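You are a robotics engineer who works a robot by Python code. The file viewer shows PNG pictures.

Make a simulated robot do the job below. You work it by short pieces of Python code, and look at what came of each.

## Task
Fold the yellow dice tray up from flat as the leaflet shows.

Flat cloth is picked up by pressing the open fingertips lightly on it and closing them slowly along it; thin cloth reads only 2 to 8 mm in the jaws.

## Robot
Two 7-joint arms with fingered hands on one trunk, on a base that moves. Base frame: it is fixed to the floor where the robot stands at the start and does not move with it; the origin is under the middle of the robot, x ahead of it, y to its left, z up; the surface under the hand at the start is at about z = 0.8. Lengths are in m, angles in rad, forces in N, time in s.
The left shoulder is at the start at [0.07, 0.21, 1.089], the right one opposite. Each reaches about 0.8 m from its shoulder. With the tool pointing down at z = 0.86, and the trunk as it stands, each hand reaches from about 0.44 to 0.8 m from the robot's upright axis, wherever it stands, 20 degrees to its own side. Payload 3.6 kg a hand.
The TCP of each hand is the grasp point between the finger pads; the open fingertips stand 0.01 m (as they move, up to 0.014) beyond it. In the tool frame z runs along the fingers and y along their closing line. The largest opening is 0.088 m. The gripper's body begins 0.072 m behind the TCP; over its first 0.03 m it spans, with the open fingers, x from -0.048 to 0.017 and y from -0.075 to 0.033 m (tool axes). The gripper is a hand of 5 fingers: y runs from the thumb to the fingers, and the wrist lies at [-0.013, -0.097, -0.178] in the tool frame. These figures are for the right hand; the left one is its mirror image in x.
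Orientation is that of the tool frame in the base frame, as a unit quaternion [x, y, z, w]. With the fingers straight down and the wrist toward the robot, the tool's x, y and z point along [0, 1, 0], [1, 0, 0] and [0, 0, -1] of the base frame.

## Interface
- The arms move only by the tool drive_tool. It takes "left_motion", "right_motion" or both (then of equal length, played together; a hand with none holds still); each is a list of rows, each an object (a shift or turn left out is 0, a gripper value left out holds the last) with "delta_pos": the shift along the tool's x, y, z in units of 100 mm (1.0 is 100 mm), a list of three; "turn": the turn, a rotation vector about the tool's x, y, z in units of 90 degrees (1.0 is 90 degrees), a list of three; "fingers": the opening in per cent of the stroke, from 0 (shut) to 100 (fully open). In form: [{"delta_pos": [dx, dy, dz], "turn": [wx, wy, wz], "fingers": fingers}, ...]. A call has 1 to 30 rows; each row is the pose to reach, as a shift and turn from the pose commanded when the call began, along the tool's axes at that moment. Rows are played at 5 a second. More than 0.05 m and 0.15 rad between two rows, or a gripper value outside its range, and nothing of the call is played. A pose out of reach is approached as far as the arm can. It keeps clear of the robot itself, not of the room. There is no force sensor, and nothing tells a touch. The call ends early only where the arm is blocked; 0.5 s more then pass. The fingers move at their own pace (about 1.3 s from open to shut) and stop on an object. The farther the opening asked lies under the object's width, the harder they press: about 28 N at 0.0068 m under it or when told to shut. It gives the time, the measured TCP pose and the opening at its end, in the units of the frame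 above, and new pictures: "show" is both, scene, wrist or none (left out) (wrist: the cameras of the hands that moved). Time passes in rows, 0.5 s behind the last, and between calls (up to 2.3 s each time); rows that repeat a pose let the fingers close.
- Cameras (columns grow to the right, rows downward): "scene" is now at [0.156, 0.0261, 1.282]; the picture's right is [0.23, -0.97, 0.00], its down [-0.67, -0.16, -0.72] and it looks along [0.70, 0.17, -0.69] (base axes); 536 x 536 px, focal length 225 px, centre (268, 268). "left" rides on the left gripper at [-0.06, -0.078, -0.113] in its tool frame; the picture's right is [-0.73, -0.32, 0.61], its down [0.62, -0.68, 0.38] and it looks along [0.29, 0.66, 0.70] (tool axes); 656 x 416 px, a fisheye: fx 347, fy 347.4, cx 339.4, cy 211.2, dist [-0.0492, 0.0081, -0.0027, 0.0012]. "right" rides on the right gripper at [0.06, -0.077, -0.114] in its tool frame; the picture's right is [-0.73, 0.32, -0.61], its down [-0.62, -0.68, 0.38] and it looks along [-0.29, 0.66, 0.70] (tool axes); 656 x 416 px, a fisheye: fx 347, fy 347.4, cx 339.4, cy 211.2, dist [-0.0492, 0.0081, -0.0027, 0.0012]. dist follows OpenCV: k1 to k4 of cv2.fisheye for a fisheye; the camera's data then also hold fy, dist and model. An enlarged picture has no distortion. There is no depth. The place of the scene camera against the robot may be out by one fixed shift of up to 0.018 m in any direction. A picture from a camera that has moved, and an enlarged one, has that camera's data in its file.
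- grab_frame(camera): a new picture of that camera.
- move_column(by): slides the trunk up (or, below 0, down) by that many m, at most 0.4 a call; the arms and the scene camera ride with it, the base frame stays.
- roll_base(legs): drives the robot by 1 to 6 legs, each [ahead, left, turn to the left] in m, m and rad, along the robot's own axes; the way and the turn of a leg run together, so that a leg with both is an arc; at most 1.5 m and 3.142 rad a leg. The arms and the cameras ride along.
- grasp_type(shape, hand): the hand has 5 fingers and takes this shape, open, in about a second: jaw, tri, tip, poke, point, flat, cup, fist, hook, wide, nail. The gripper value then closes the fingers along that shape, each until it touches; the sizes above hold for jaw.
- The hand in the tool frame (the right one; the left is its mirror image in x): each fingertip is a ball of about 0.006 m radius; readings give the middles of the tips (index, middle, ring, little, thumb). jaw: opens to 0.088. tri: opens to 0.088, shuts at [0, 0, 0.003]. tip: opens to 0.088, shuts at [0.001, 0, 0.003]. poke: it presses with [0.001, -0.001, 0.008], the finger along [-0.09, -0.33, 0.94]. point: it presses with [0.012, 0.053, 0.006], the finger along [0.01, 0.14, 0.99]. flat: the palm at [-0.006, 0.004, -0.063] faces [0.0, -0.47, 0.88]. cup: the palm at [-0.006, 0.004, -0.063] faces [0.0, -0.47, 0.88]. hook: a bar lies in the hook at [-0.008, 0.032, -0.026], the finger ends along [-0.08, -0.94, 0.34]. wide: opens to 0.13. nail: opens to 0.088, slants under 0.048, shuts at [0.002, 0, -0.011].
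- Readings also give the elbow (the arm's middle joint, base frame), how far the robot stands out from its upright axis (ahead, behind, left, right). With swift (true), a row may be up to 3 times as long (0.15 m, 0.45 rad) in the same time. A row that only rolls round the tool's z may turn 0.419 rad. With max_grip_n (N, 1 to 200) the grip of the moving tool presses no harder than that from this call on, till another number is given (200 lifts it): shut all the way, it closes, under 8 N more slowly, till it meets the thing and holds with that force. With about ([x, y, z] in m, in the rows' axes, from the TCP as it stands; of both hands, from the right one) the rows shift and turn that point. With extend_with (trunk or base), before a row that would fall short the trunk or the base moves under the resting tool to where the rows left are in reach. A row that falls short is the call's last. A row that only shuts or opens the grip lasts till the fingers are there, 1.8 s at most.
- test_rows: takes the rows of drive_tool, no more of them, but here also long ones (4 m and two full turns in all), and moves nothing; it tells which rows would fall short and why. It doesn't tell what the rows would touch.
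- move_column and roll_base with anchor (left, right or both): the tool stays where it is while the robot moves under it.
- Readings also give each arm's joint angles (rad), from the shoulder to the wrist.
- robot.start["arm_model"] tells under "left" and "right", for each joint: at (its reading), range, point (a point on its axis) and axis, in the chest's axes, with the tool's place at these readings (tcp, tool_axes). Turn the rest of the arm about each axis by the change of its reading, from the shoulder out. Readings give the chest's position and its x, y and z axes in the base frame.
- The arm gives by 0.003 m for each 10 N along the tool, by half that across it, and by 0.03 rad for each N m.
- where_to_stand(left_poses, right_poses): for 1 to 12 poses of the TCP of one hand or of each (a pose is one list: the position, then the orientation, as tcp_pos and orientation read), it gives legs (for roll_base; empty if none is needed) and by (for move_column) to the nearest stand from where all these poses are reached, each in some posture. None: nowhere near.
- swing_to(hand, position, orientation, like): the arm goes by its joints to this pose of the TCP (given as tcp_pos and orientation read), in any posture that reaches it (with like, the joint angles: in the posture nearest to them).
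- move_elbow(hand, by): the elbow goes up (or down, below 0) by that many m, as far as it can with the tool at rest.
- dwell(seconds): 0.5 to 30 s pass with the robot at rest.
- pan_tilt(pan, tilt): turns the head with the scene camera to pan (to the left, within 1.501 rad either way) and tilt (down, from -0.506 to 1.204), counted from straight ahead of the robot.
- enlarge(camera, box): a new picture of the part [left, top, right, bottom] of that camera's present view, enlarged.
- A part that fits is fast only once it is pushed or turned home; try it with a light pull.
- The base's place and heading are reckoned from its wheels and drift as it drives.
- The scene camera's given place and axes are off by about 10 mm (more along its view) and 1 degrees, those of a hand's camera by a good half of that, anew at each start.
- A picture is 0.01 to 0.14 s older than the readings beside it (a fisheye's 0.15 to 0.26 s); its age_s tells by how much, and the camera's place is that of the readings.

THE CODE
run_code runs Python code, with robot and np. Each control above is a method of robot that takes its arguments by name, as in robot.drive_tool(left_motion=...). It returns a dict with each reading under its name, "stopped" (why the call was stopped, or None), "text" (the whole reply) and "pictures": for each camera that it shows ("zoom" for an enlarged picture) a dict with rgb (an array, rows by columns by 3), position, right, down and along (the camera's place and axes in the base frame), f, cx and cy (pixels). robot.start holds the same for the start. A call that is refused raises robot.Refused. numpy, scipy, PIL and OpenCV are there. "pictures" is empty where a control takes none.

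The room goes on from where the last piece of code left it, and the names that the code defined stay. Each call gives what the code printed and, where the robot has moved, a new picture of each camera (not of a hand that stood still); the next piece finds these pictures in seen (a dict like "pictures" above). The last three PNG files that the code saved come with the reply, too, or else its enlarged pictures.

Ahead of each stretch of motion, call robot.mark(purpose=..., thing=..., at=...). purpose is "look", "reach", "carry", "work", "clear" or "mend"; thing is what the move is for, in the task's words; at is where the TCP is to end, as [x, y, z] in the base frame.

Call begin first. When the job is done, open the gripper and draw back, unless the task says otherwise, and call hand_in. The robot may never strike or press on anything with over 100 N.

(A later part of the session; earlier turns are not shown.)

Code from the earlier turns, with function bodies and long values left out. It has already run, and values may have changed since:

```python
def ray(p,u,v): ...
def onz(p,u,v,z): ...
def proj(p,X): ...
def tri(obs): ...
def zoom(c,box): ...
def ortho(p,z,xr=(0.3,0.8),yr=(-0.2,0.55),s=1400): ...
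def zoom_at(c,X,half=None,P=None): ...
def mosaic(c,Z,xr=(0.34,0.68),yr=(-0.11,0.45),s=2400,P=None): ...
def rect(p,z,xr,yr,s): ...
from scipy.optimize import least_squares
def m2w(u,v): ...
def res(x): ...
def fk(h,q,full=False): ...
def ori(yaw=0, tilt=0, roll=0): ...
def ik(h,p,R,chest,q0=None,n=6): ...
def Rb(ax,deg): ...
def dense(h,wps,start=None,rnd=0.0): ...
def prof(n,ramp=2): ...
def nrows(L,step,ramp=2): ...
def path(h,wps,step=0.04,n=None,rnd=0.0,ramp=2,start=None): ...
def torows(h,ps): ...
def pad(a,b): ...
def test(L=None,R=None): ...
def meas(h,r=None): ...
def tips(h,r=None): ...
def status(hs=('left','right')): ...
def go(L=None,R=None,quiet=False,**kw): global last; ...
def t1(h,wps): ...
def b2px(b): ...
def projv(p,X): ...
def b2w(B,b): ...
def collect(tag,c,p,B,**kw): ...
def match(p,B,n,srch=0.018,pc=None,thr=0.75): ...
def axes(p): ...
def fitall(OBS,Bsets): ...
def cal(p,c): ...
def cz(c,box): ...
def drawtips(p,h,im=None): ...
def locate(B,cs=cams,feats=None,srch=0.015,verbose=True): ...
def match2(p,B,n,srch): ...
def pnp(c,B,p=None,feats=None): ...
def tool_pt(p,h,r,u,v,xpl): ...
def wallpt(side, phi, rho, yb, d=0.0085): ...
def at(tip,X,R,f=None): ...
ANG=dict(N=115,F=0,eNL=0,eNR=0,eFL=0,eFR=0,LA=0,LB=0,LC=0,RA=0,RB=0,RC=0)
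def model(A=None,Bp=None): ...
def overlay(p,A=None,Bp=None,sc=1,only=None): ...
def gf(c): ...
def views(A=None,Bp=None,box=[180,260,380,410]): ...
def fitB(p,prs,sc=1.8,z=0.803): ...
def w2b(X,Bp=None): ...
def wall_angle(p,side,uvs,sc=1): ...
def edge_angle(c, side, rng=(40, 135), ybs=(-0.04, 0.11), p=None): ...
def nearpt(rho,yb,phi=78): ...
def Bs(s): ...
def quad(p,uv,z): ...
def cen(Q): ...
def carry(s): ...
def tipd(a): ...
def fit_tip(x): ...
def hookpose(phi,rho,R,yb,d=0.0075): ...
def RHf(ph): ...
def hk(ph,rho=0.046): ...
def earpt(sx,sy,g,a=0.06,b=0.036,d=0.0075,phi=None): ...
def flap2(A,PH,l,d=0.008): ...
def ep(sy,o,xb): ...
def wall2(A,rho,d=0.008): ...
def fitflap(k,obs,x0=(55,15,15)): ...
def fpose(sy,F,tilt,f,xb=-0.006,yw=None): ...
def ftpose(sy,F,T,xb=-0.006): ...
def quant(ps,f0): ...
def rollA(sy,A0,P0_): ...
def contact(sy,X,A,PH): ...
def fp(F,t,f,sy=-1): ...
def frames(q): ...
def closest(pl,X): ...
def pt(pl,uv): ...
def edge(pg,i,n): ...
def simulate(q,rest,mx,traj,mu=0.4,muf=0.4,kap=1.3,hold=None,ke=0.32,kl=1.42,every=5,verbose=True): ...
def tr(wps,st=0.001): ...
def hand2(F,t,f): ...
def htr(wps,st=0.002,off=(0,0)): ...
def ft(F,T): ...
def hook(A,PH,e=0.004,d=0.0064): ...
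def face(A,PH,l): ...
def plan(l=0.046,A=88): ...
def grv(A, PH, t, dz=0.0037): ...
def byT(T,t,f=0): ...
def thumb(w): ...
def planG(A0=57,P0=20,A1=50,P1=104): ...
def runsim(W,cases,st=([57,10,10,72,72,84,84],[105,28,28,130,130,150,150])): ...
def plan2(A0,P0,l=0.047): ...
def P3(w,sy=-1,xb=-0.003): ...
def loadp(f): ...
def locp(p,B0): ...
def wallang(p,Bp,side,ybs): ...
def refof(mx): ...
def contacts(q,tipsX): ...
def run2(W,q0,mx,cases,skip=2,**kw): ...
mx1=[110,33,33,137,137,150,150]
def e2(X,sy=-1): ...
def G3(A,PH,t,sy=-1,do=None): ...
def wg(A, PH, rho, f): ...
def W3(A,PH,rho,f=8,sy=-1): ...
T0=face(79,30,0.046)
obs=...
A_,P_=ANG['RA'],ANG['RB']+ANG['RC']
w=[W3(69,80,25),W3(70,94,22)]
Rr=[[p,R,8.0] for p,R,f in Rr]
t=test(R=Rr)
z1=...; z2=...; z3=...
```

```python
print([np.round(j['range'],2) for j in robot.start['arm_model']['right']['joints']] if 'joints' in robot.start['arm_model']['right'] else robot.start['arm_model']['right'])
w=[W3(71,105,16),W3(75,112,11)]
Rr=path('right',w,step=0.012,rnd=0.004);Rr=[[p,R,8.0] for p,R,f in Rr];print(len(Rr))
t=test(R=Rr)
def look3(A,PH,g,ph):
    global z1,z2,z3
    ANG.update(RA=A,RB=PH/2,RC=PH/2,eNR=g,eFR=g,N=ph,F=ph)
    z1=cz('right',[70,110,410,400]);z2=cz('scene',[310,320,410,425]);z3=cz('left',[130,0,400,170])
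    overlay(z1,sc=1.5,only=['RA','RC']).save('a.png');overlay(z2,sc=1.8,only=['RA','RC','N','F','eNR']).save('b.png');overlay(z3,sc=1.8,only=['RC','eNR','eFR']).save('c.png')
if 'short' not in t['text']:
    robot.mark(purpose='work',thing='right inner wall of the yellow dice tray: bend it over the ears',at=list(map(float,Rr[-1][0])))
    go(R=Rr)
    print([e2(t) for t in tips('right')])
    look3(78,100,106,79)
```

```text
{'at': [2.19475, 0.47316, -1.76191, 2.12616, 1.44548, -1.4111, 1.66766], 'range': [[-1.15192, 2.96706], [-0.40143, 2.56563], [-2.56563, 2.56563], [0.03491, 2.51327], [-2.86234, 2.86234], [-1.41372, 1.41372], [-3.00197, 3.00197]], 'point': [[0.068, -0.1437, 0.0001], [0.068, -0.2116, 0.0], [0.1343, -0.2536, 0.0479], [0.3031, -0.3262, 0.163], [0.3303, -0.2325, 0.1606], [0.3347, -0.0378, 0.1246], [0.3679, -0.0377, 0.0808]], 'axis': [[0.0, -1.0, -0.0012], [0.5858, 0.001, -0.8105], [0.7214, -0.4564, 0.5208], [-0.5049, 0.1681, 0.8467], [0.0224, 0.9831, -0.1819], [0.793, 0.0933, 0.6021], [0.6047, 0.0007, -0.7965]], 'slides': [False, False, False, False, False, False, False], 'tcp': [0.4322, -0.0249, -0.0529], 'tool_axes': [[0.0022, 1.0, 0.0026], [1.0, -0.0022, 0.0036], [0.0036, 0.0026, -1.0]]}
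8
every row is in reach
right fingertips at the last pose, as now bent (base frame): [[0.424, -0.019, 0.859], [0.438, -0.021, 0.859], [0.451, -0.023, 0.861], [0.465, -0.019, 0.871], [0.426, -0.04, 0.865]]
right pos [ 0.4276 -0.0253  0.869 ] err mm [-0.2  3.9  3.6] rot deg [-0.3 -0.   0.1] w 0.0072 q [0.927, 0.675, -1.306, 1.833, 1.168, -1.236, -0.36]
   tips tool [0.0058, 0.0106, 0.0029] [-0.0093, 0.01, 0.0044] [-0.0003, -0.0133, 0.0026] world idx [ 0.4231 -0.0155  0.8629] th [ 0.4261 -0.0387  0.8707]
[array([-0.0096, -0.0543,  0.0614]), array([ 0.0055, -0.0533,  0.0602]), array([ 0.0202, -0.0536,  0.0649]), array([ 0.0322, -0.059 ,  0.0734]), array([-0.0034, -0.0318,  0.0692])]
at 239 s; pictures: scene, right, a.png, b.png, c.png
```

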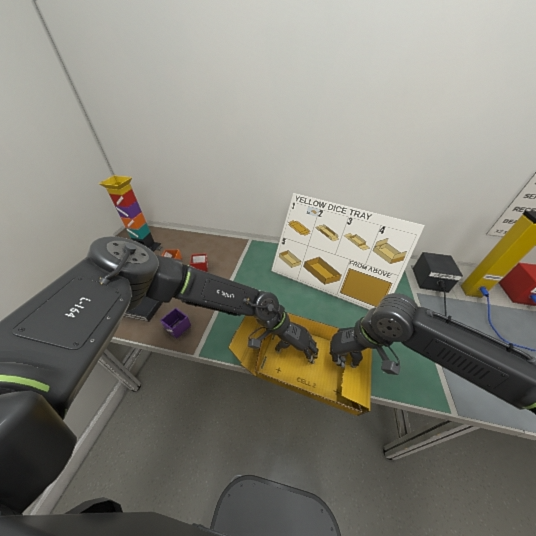

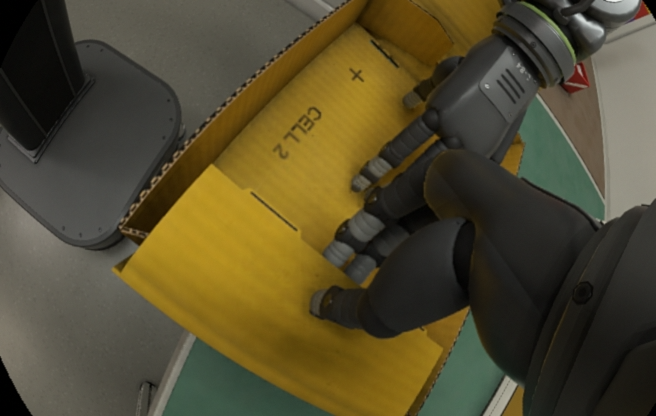

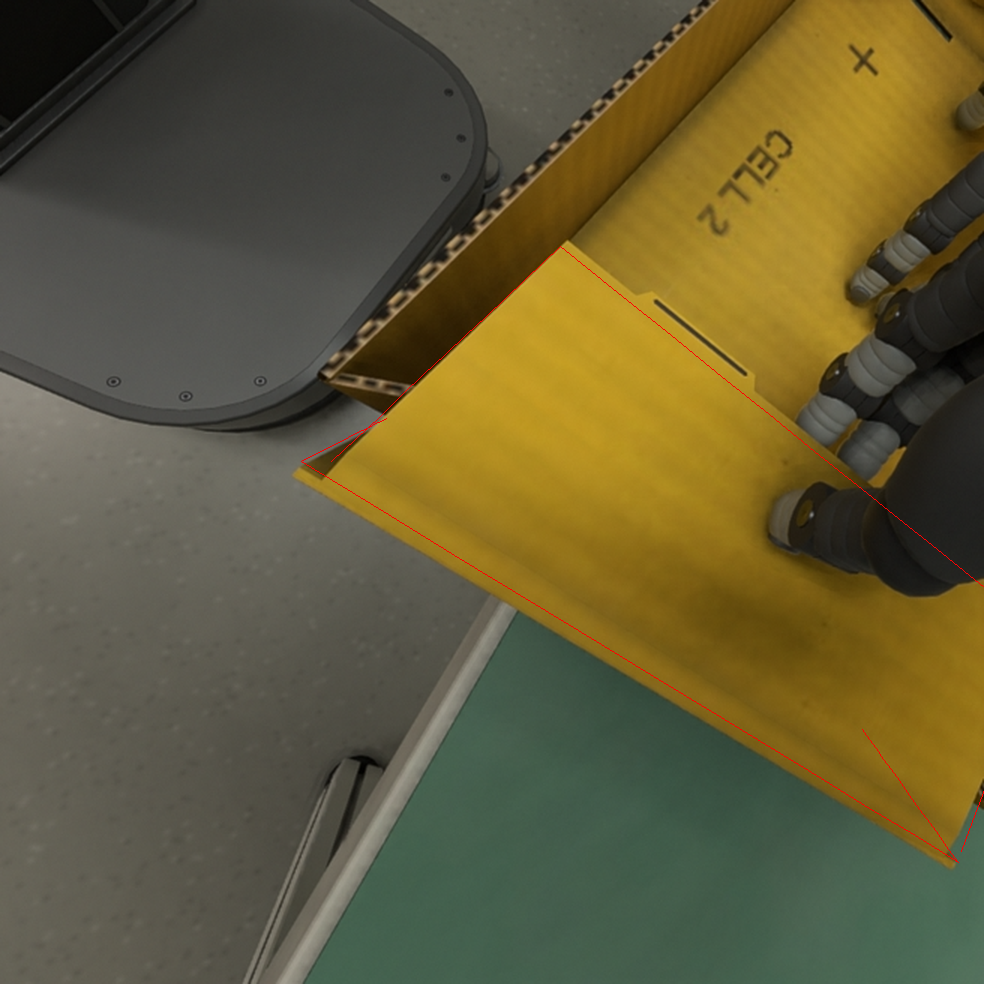

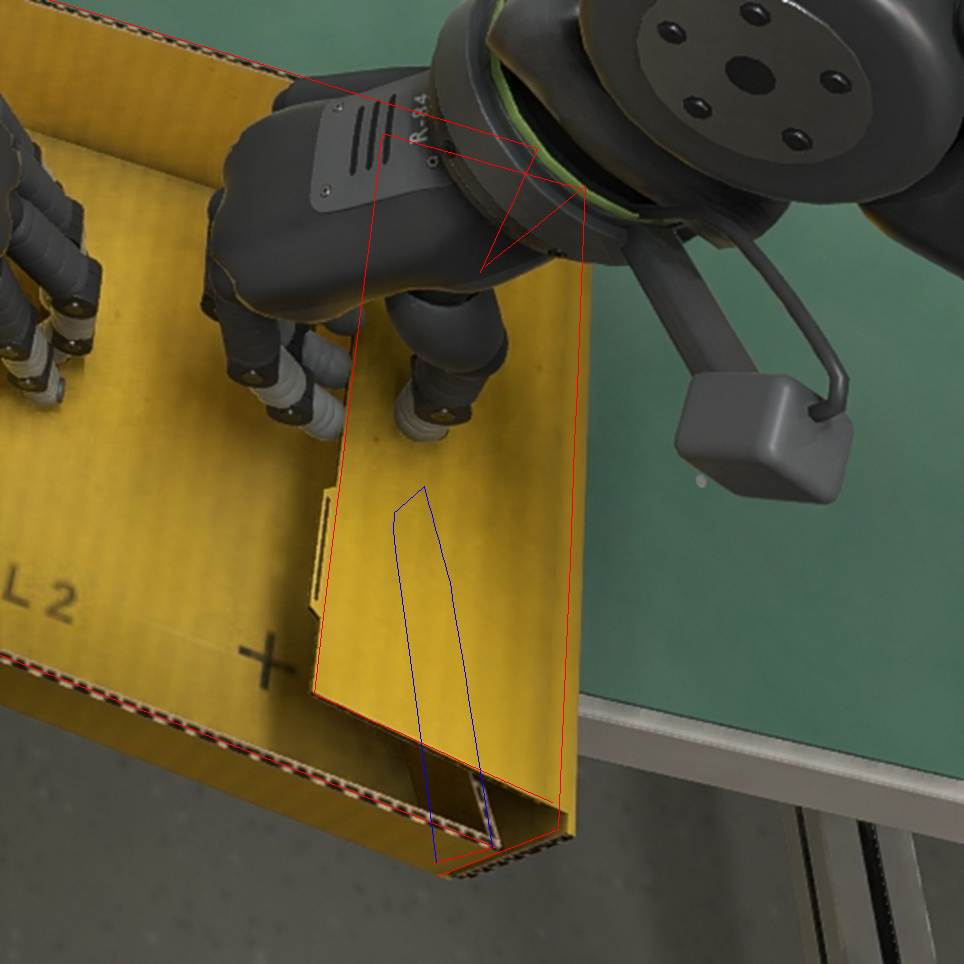

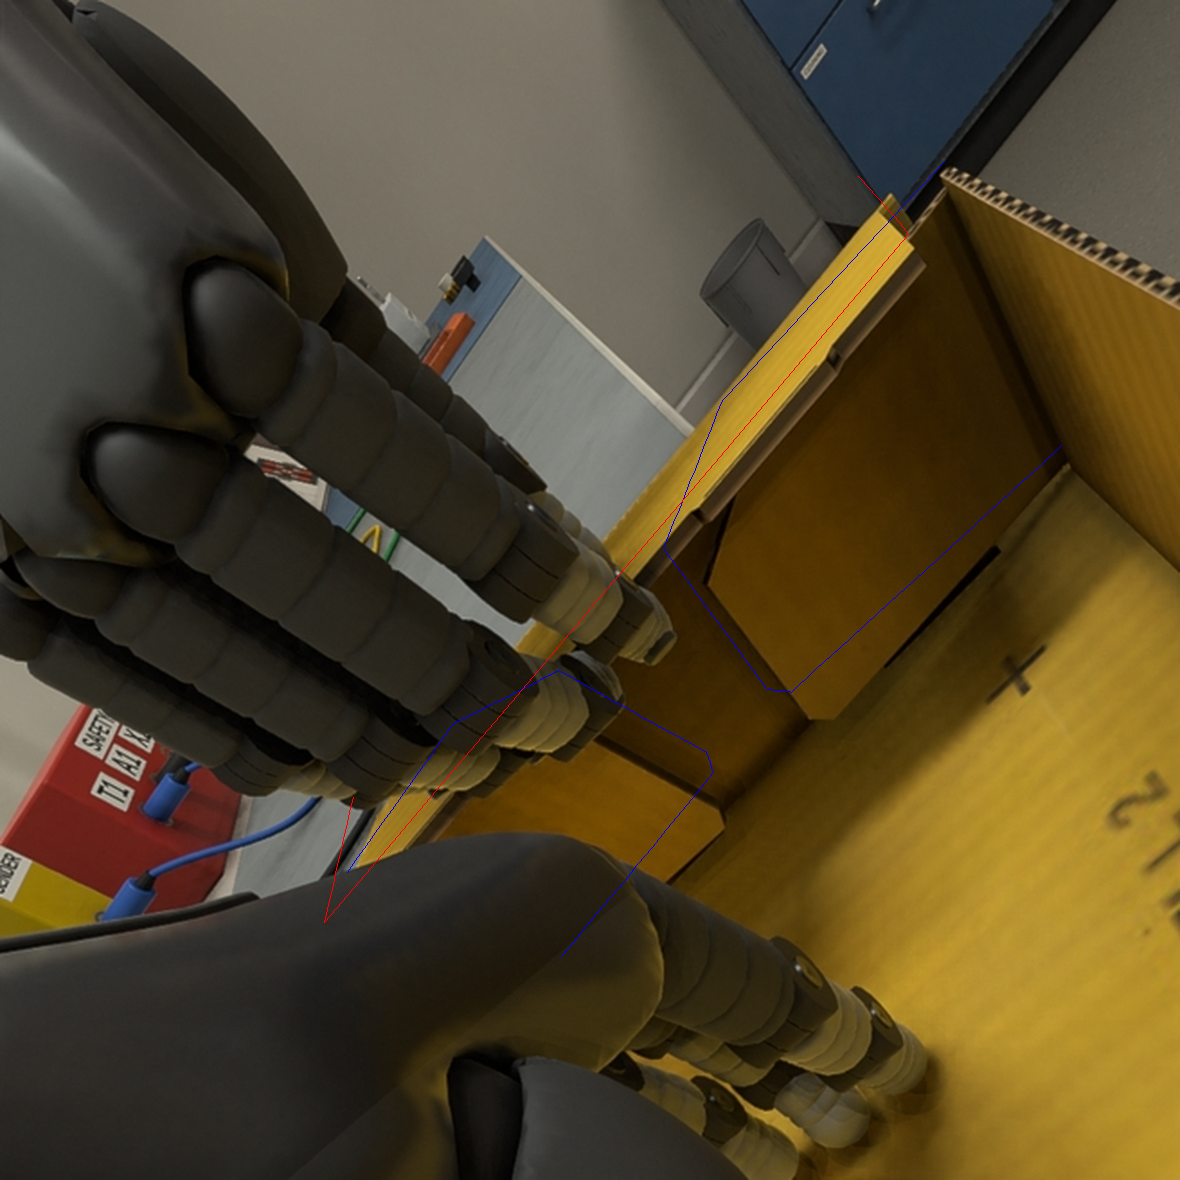

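```python
def fitear(k,obs,wall,x0):
    def f(x):
        m=model({wall:x[0],k:x[1]});return np.concatenate([proj(p,m[k][i])-(np.array(uv)+.5)/sc+.5 for p,sc,i,uv in obs])
    s=least_squares(f,x0,loss='soft_l1');print(k,s.x.round(1),s.fun.round(1));return s.x
fitear('eNR',[(z3,1.8,1,(833,717)),(z3,1.8,2,(810,718)),(z3,1.8,3,(708,584))],'N',(80,110))
fitear('eFR',[(z3,1.8,1,(723,832)),(z3,1.8,2,(722,812))],'F',(80,110))
WW=[wg(A,PH,rho,8)[0] for A,PH,rho in [(78,31,33),(76,50,30),(73,83,27),(77,101,18)]]
WX=[byT(face(80,108,0.041),-17,8),byT(face(84,115,0.041),-17,8),byT(face(86,122,0.040),-17,8),byT(face(86,135,0.040),-17,8)]
run2(WW+WX,[78,16,15,64,64,88,88],mx1,[(0.4,0.4,2.0,0.08,1.42),(0.4,0.25,2.0,0.14,1.42),(0.5,0.55,2.4,0.08,1.42)],skip=1)
```

```text
eNR [ 81.6 117.4] [ 0.4  1.5  0.4  0.6 -3.9 -1.5]
eFR [ 82.4 116.5] [ 1.6 -0.9 -1.1  0.8]
  (0.4, 0.4, 2.0, 0.08, 1.42)
     19 [72. 43. 41. 67. 67. 93. 93.] [(0, 0.056), (24, 0.045)] {'fC': 2.9, 'tC': 2.6}
     28 [ 76.  52.  50.  78.  78. 109. 109.] [(0, 0.056), (24, 0.044)] {'e0C': 1.7, 'e1C': 1.7, 'fC': 3.6, 'tC': 4.7}
     31 [ 78.  56.  53.  84.  84. 113. 113.] [(0, 0.056), (24, 0.043)] {'e0C': 2.5, 'e1C': 2.5, 'tC': 7.4}
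     34 [ 83.  59.  55.  91.  91. 117. 117.] [(0, 0.056), (24, 0.042)] {'e0C': 2.2, 'e1C': 2.2, 'tC': 7.0}
     37 [ 85.  61.  61.  92.  92. 109. 109.] [(24, 0.041)] {'e0C': 3.7, 'e1C': 3.7, 'tC': 8.4}
     41 [87. 71. 63. 83. 83. 89. 89.] [(24, 0.039)] {'tC': 4.0}
  (0.4, 0.25, 2.0, 0.14, 1.42)
     19 [72. 43. 41. 68. 68. 93. 93.] [(0, 0.056), (24, 0.045)] {'fC': 2.8, 'tC': 2.6}
     28 [ 76.  52.  49.  78.  78. 107. 107.] [(0, 0.056), (24, 0.044)] {'e0C': 1.3, 'e1C': 1.3, 'fC': 3.0, 'tC': 4.2}
     31 [ 78.  56.  53.  84.  84. 109. 109.] [(0, 0.056), (24, 0.043)] {'e0C': 1.5, 'e1C': 1.5, 'tC': 5.6}
     34 [83. 60. 55. 84. 84. 96. 95.] [(24, 0.042)] {'tC': 3.7}
     37 [85. 64. 58. 82. 82. 89. 89.] [(24, 0.041)] {'tC': 3.8}
     41 [87. 70. 65. 82. 82. 89. 89.] [(24, 0.039)] {'e0C': 0.7, 'e1C': 0.7, 'tC': 4.2}
  (0.5, 0.55, 2.4, 0.08, 1.42)
     19 [72. 43. 41. 68. 68. 92. 92.] [(0, 0.056), (24, 0.045)] {'e0C': 0.8, 'e1C': 0.8, 'fC': 3.9, 'tC': 2.9}
     28 [ 76.  50.  51.  78.  78. 106. 106.] [(0, 0.056), (24, 0.044)] {'e0C': 2.8, 'e1C': 2.8, 'fC': 5.9, 'tC': 6.1}
     31 [ 78.  54.  54.  84.  84. 110. 110.] [(0, 0.056), (24, 0.043)] {'e0C': 3.5, 'e1C': 3.5, 'tC': 9.5}
     34 [ 83.  58.  57.  90.  90. 115. 115.] [(0, 0.056), (24, 0.042)] {'e0C': 3.5, 'e1C': 3.5, 'tC': 9.5}
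     37 [ 86.  60.  60.  93.  93. 114. 114.] [(24, 0.041)] {'e0C': 17.9, 'e1C': 17.9, 'tC': 30.2}
     41 [ 87.  63.  72.  92.  92. 100. 100.] [(24, 0.039)] {'e0C': 3.3, 'e1C': 3.3, 'tC': 8.1}
at 239 s; pictures: none, as the robot has not moved
```

```python
w=[W3(73,102,12),W3(73,86,14)]
Rr=path('right',w,step=0.014,rnd=0.004);Rr=[[p,R,8.0] for p,R,f in Rr];print(len(Rr))
t=test(R=Rr)
if 'short' not in t['text']:
    robot.mark(purpose='mend',thing='right ears of the yellow dice tray: ease the inner wall so they spring back square',at=list(map(float,Rr[-1][0])))
    go(R=Rr)
    print([e2(t) for t in tips('right')])
    look3(75,82,88,76)
```

```text
13
every row is in reach
right fingertips at the last pose, as now bent (base frame): [[0.423, -0.028, 0.888], [0.436, -0.03, 0.888], [0.45, -0.032, 0.891], [0.463, -0.032, 0.901], [0.426, -0.047, 0.886]]
right pos [ 0.4264 -0.0371  0.8896] err mm [-0.1  1.5 -0.5] rot deg [ 0.  -0.1 -0.2] w 0.0063 q [0.735, 0.906, -1.122, 1.897, 1.518, -0.86, -0.735]
   tips tool [0.0051, 0.0105, 0.004] [-0.011, 0.0091, 0.0025] [-0.0014, -0.0116, 0.0025] world idx [ 0.4229 -0.0256  0.8869] th [ 0.4262 -0.0484  0.8857]
[array([-0.0084, -0.0443,  0.0854]), array([ 0.0077, -0.0426,  0.0867]), array([ 0.0195, -0.0431,  0.0897]), array([ 0.0327, -0.0431,  0.0993]), array([-0.002 , -0.0221,  0.0842])]
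at 244 s; pictures: scene, right, a.png, b.png, c.png
```

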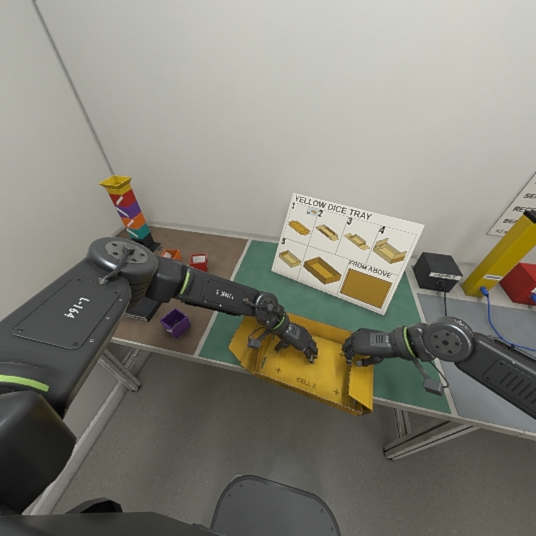

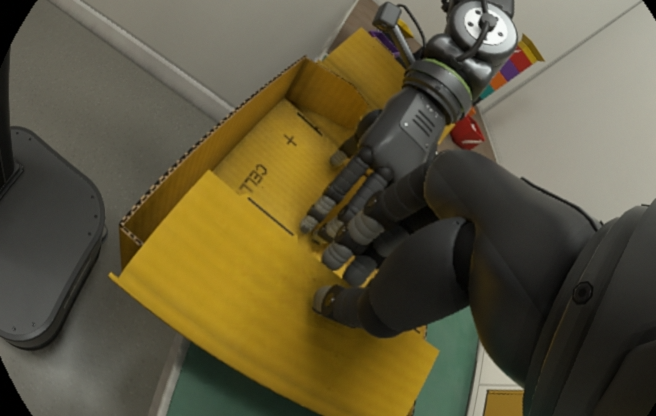

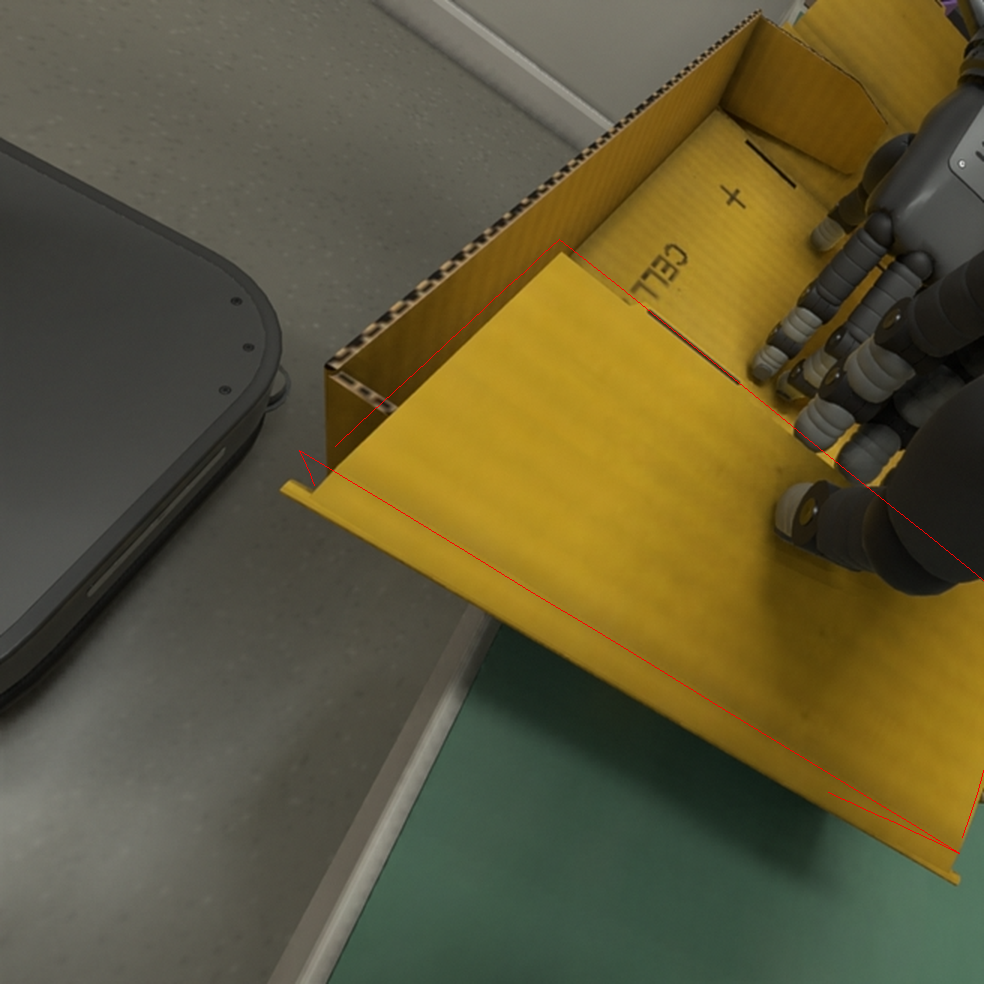

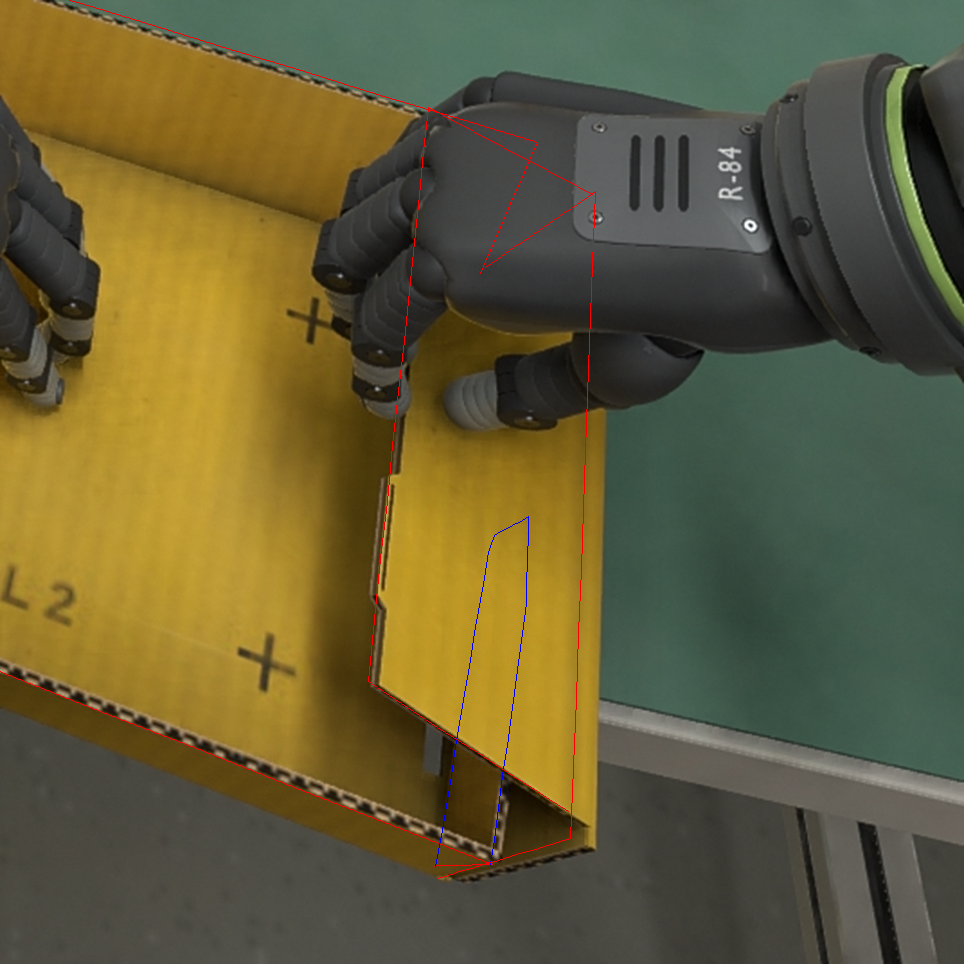

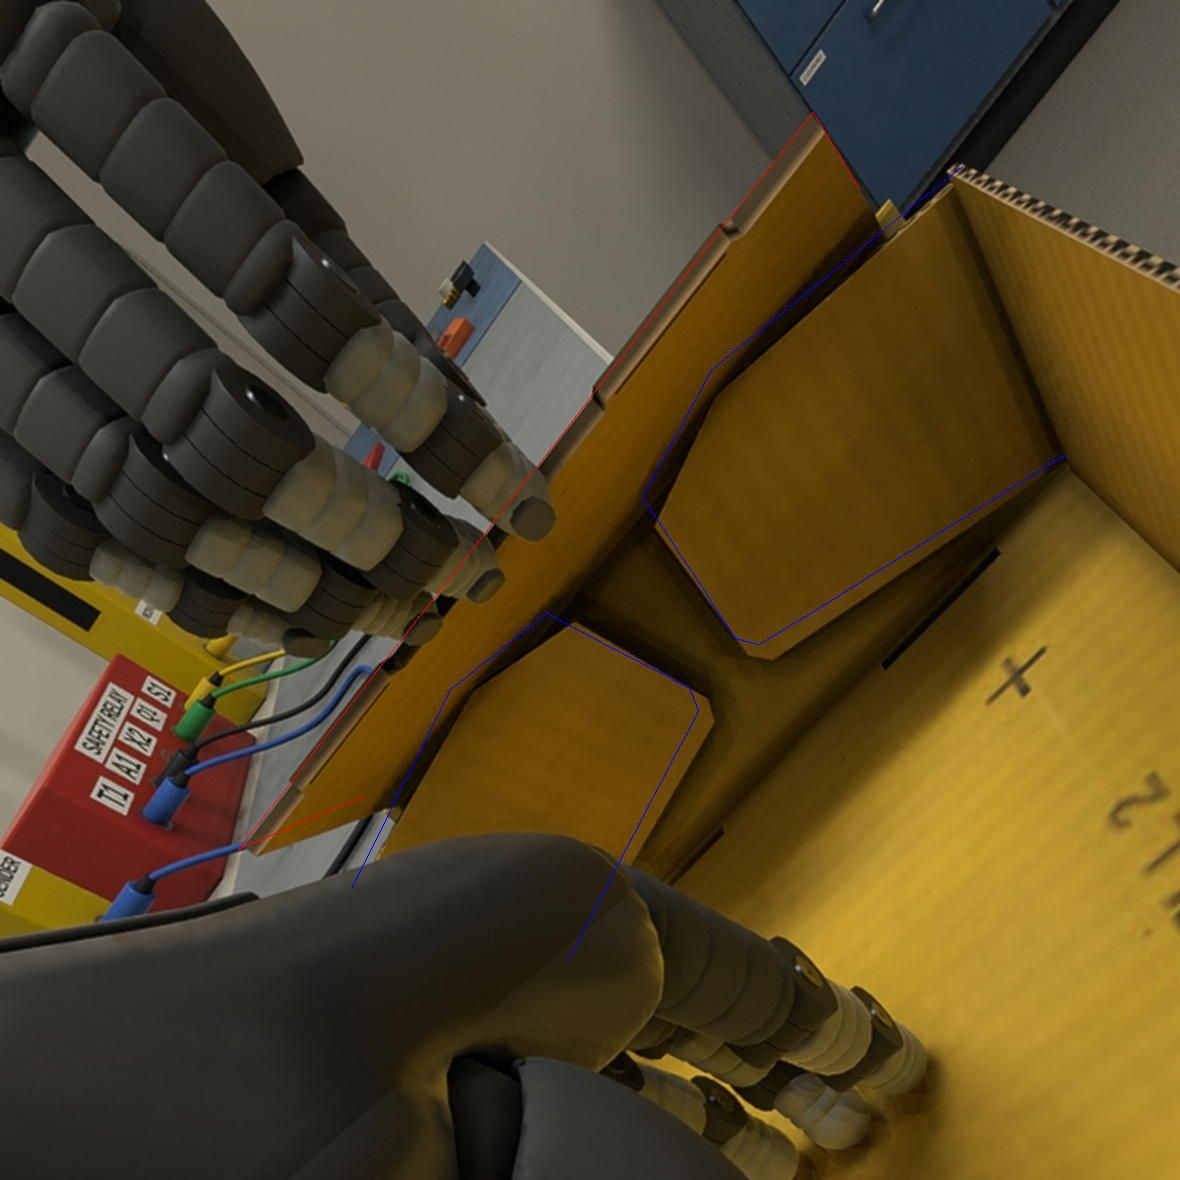

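```python
w=[W3(75,91,20),W3(79,101,16),W3(81,113,8),P3(byT(face(82,123,0.043),-22,8))]
Rr=path('right',w,step=0.016,rnd=0.004);Rr=[[p,R,8.0] for p,R,f in Rr];print(len(Rr))
t=test(R=Rr)
if 'short' not in t['text']:
    robot.mark(purpose='work',thing='right inner wall of the yellow dice tray: roll it down over the ears',at=list(map(float,Rr[-1][0])))
    go(R=Rr)
    print([e2(t) for t in tips('right')])
    look3(84,113,97,83)
```

```text
14
every row is in reach
right fingertips at the last pose, as now bent (base frame): [[0.425, -0.013, 0.845], [0.439, -0.016, 0.844], [0.453, -0.015, 0.847], [0.466, -0.011, 0.856], [0.427, -0.031, 0.852]]
right pos [ 0.4301 -0.0193  0.8524] err mm [1.2 2.2 0.9] rot deg [-0.3  0.2 -0.3] w 0.0076 q [0.976, 0.614, -1.4, 1.773, 1.141, -1.244, -0.307]
   tips tool [0.0051, 0.0105, 0.004] [-0.0104, 0.0089, 0.0042] [0.0001, -0.0108, 0.0025] world idx [ 0.4262 -0.0105  0.8447] th [ 0.4284 -0.0301  0.8542]
[array([-0.0072, -0.0597,  0.0432]), array([ 0.0083, -0.0581,  0.0436]), array([ 0.0207, -0.0607,  0.0475]), array([ 0.034 , -0.0654,  0.0557]), array([-0.0023, -0.0405,  0.0527])]
at 250 s; pictures: scene, right, a.png, b.png, c.png
```

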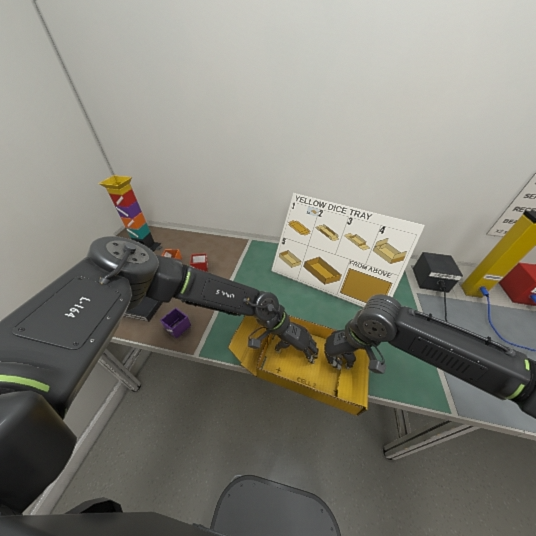

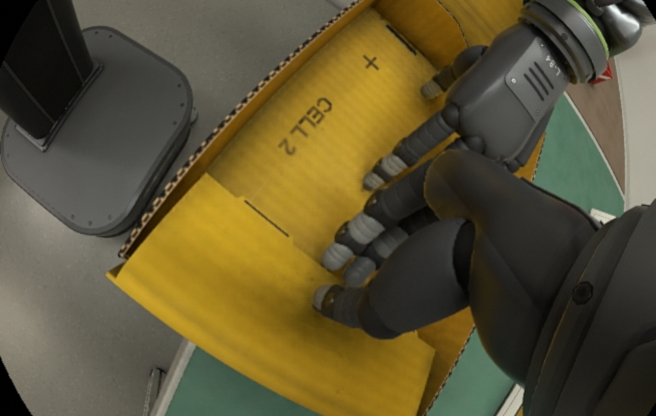

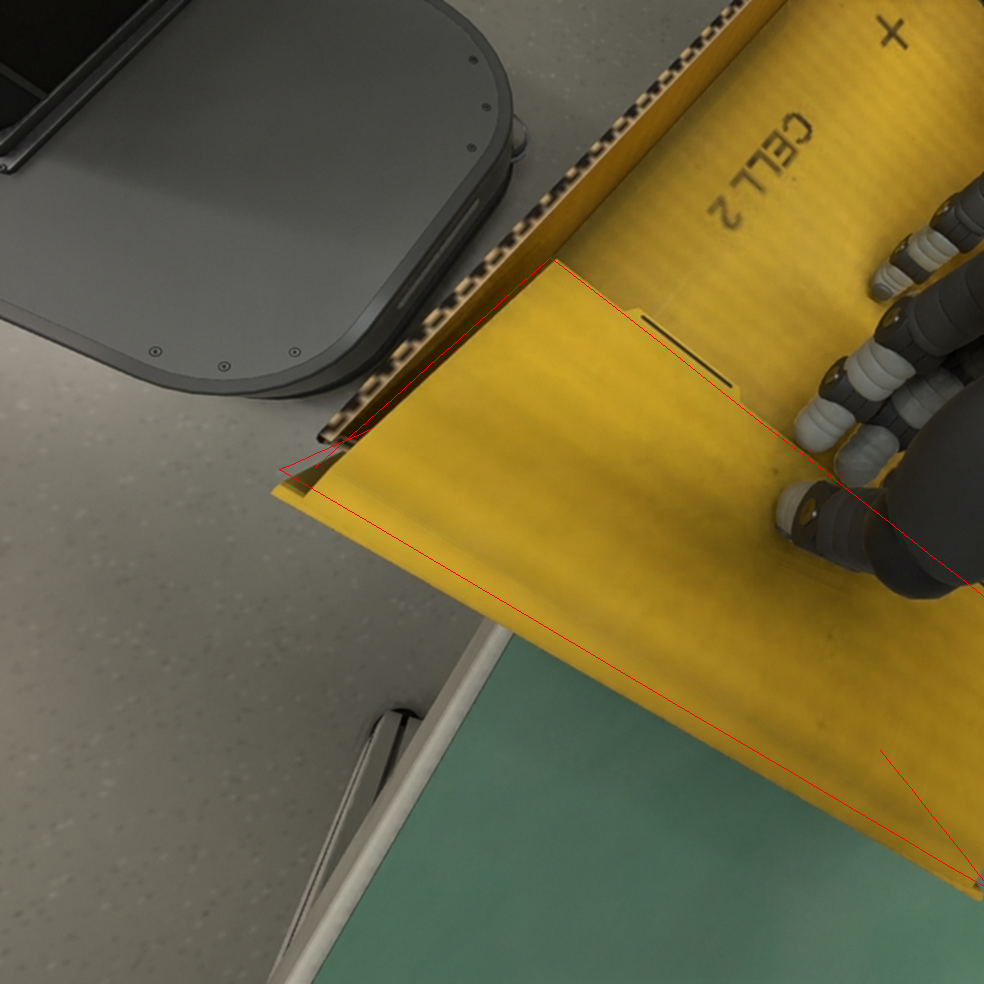

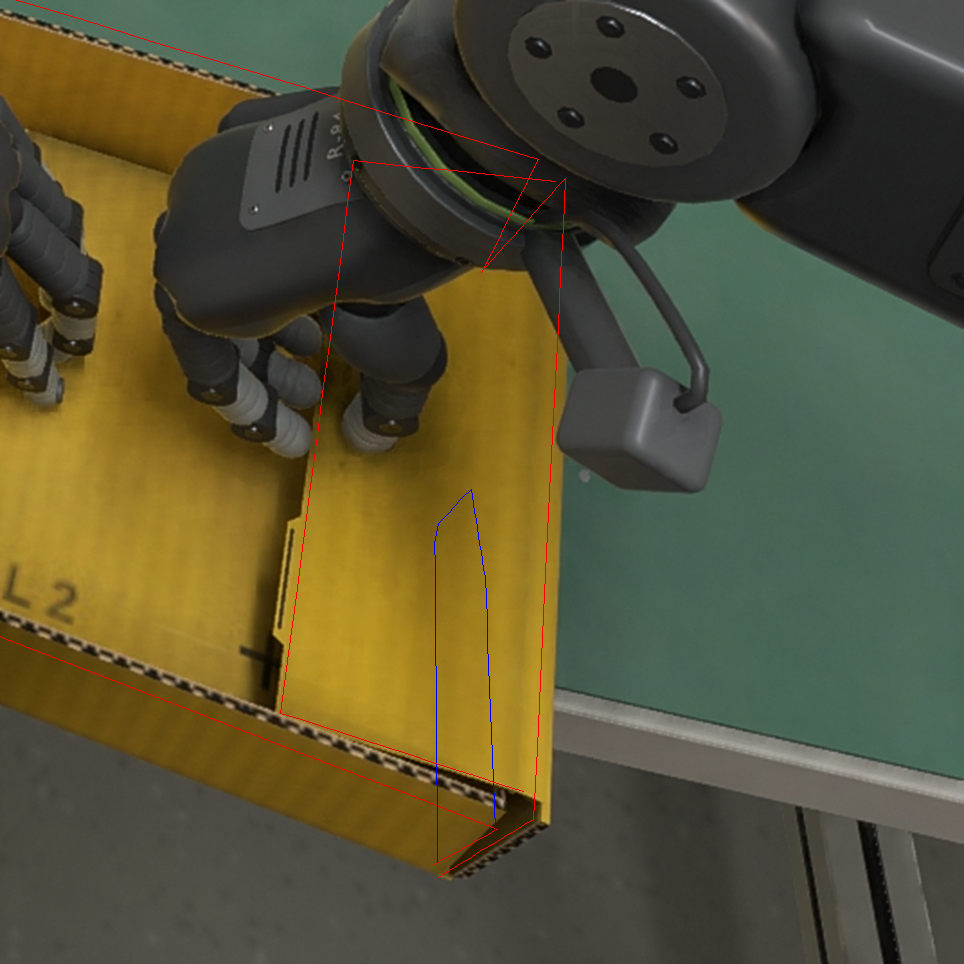

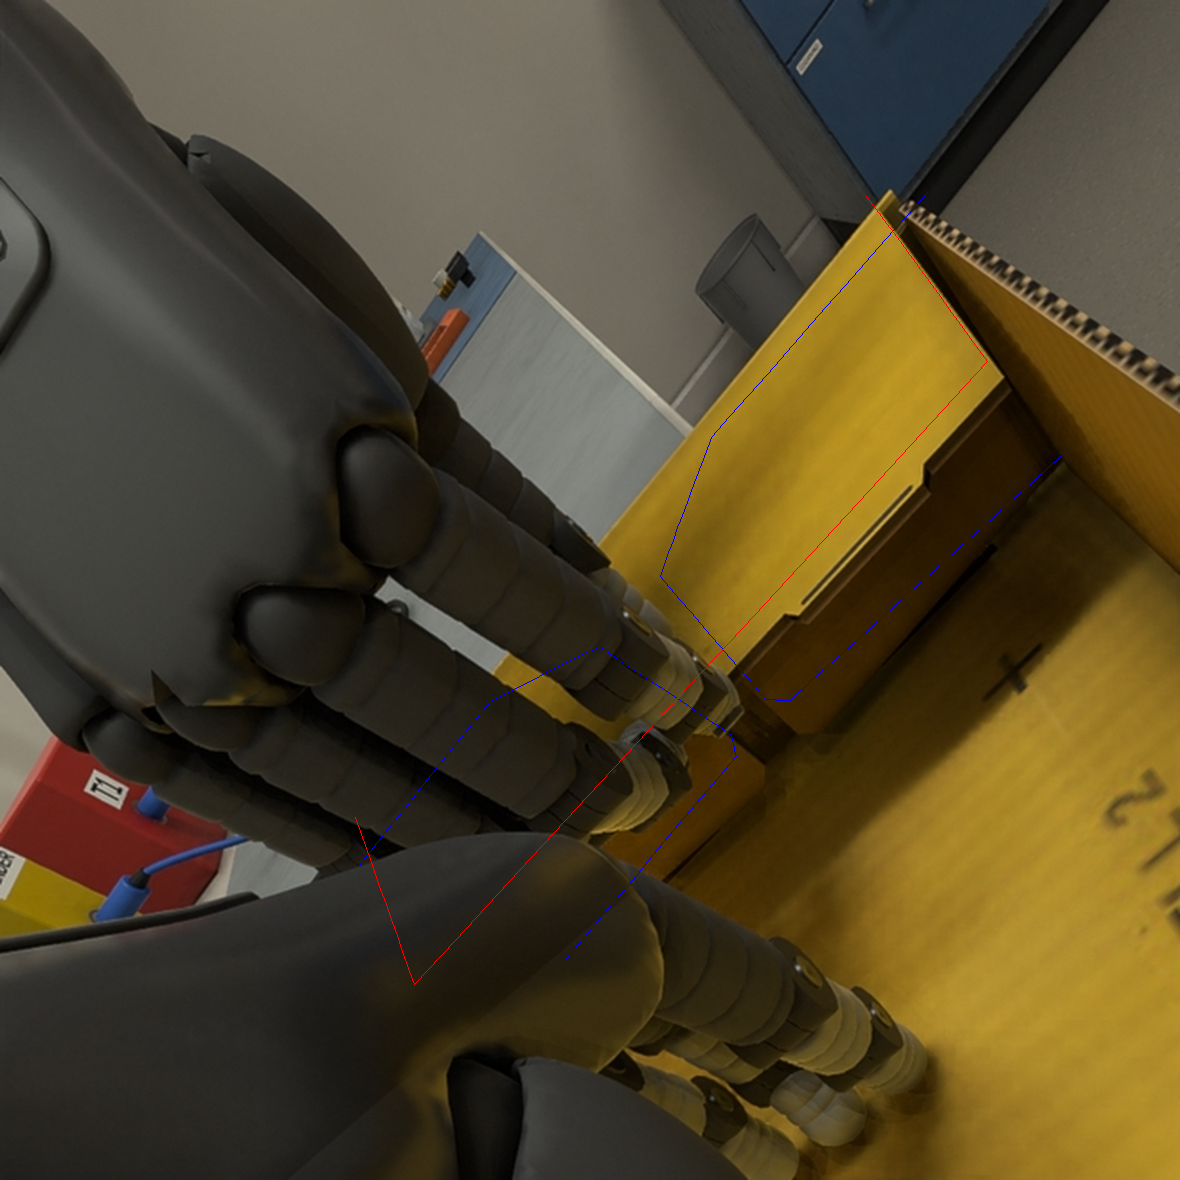

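```python
def FP(F,t,f,sy=-1): return fpose(sy,np.array(F),t,f,-0.003)
p1=P3(byT(face(83,128,0.043),-20,8))
R1=[[p,R,8.0] for p,R,f in path('right',[p1],n=2)]
Fa=face(83,127,0.049);Fb=face(83,119,0.048)
p2=FP(Fa,-20,0);p3=FP(Fb,-23,0)
R2=[[p,R,0.0] for p,R,f in path('right',[p2],n=2,start=R1[-1])]
R3=[[p,R,0.0] for p,R,f in path('right',[p3],n=2,start=R2[-1])]
R4=[list(FP(face(83,119,0.0465),-23,f)) for f in (8,18,28,38,48,58,66)]
R5=[[p,R,66.0] for p,R,f in path('right',[FP(face(83,120,0.0455),-10,66),FP(face(84,122,0.044),4,66),FP(face(85,126,0.043),14,66)],step=0.026,start=R4[-1])]
Rr=R1+R2+R3+R4+R5;print(len(Rr),len(R5))
for r in Rr: print(e2(r[0]+r[1]@np.array([0,0.0065+0.0435*r[2]/100,0.003]))[1:],e2(r[0]+r[1]@np.array([0,-0.0065-0.0435*r[2]/100,0.002]))[1:],r[2])
t=test(R=Rr)
```

```text
24 11
[-0.0573  0.0415] [-0.039   0.0496] 8.0
[-0.0573  0.0396] [-0.0389  0.0473] 8.0
[-0.049   0.0425] [-0.0371  0.0479] 0.0
[-0.044   0.0442] [-0.0321  0.0496] 0.0
[-0.0444  0.0478] [-0.0327  0.0535] 0.0
[-0.0448  0.0515] [-0.0333  0.0575] 0.0
[-0.0435  0.052 ] [-0.0255  0.0608] 8
[-0.0435  0.052 ] [-0.0175  0.0642] 18
[-0.0435  0.052 ] [-0.0095  0.0676] 28
[-0.0435  0.052 ] [-0.0014  0.071 ] 38
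[-0.0435  0.052 ] [0.0066 0.0744] 48
[-0.0435  0.052 ] [0.0146 0.0778] 58
[-0.0435  0.052 ] [0.021  0.0805] 66
[-0.0434  0.052 ] [0.0217 0.0789] 66.0
[-0.0433  0.0518] [0.023  0.0756] 66.0
[-0.043   0.0517] [0.0249 0.0706] 66.0
[-0.0425  0.0516] [0.0265 0.0656] 66.0
[-0.0424  0.0511] [0.0275 0.0602] 66.0
[-0.0422  0.0506] [0.0281 0.0546] 66.0
[-0.0418  0.0501] [0.0286 0.0491] 66.0
[-0.0415  0.0493] [0.0287 0.0432] 66.0
[-0.0411  0.0479] [0.0284 0.0368] 66.0
[-0.0408  0.047 ] [0.0281 0.0326] 66.0
[-0.0406  0.0465] [0.0279 0.0305] 66.0
every row is in reach
right fingertips at the last pose, as now bent (base frame): [[0.419, -0.053, 0.84], [0.434, -0.056, 0.84], [0.447, -0.057, 0.844], [0.459, -0.06, 0.854], [0.421, -0.073, 0.838]]
at 252 s; pictures: scene
```

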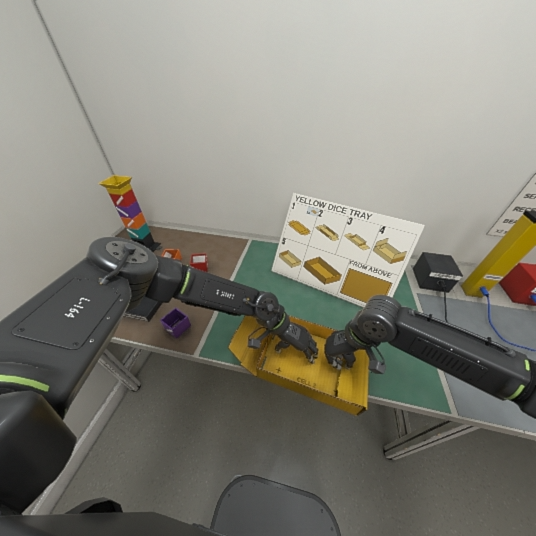

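```python
robot.mark(purpose='work',thing='right inner wall of the yellow dice tray: hold it down with the fingers and put the thumb behind the end wall',at=list(map(float,Rr[-1][0])))
go(R=Rr)
print([e2(t) for t in tips('right')])
look3(86,120,94,86)
```

```text
right pos [ 0.4238 -0.0642  0.8431] err mm [0.9 0.3 0.7] rot deg [ 0.  -0.3 -0.1] w 0.0571 q [0.66, 0.958, -1.182, 1.749, 1.841, -0.698, -1.157]
   tips tool [0.0056, 0.0349, 0.003] [-0.0089, 0.0343, 0.0043] [0.0, -0.0366, 0.0021] world idx [ 0.423  -0.0292  0.8486] th [ 0.419  -0.0989  0.8322]
[array([-0.0077, -0.0407,  0.0471]), array([ 0.0068, -0.0404,  0.0458]), array([ 0.0209, -0.0407,  0.0502]), array([ 0.0334, -0.0398,  0.0614]), array([-0.0022,  0.0289,  0.0307])]
at 257 s; pictures: scene, right, a.png, b.png, c.png
```

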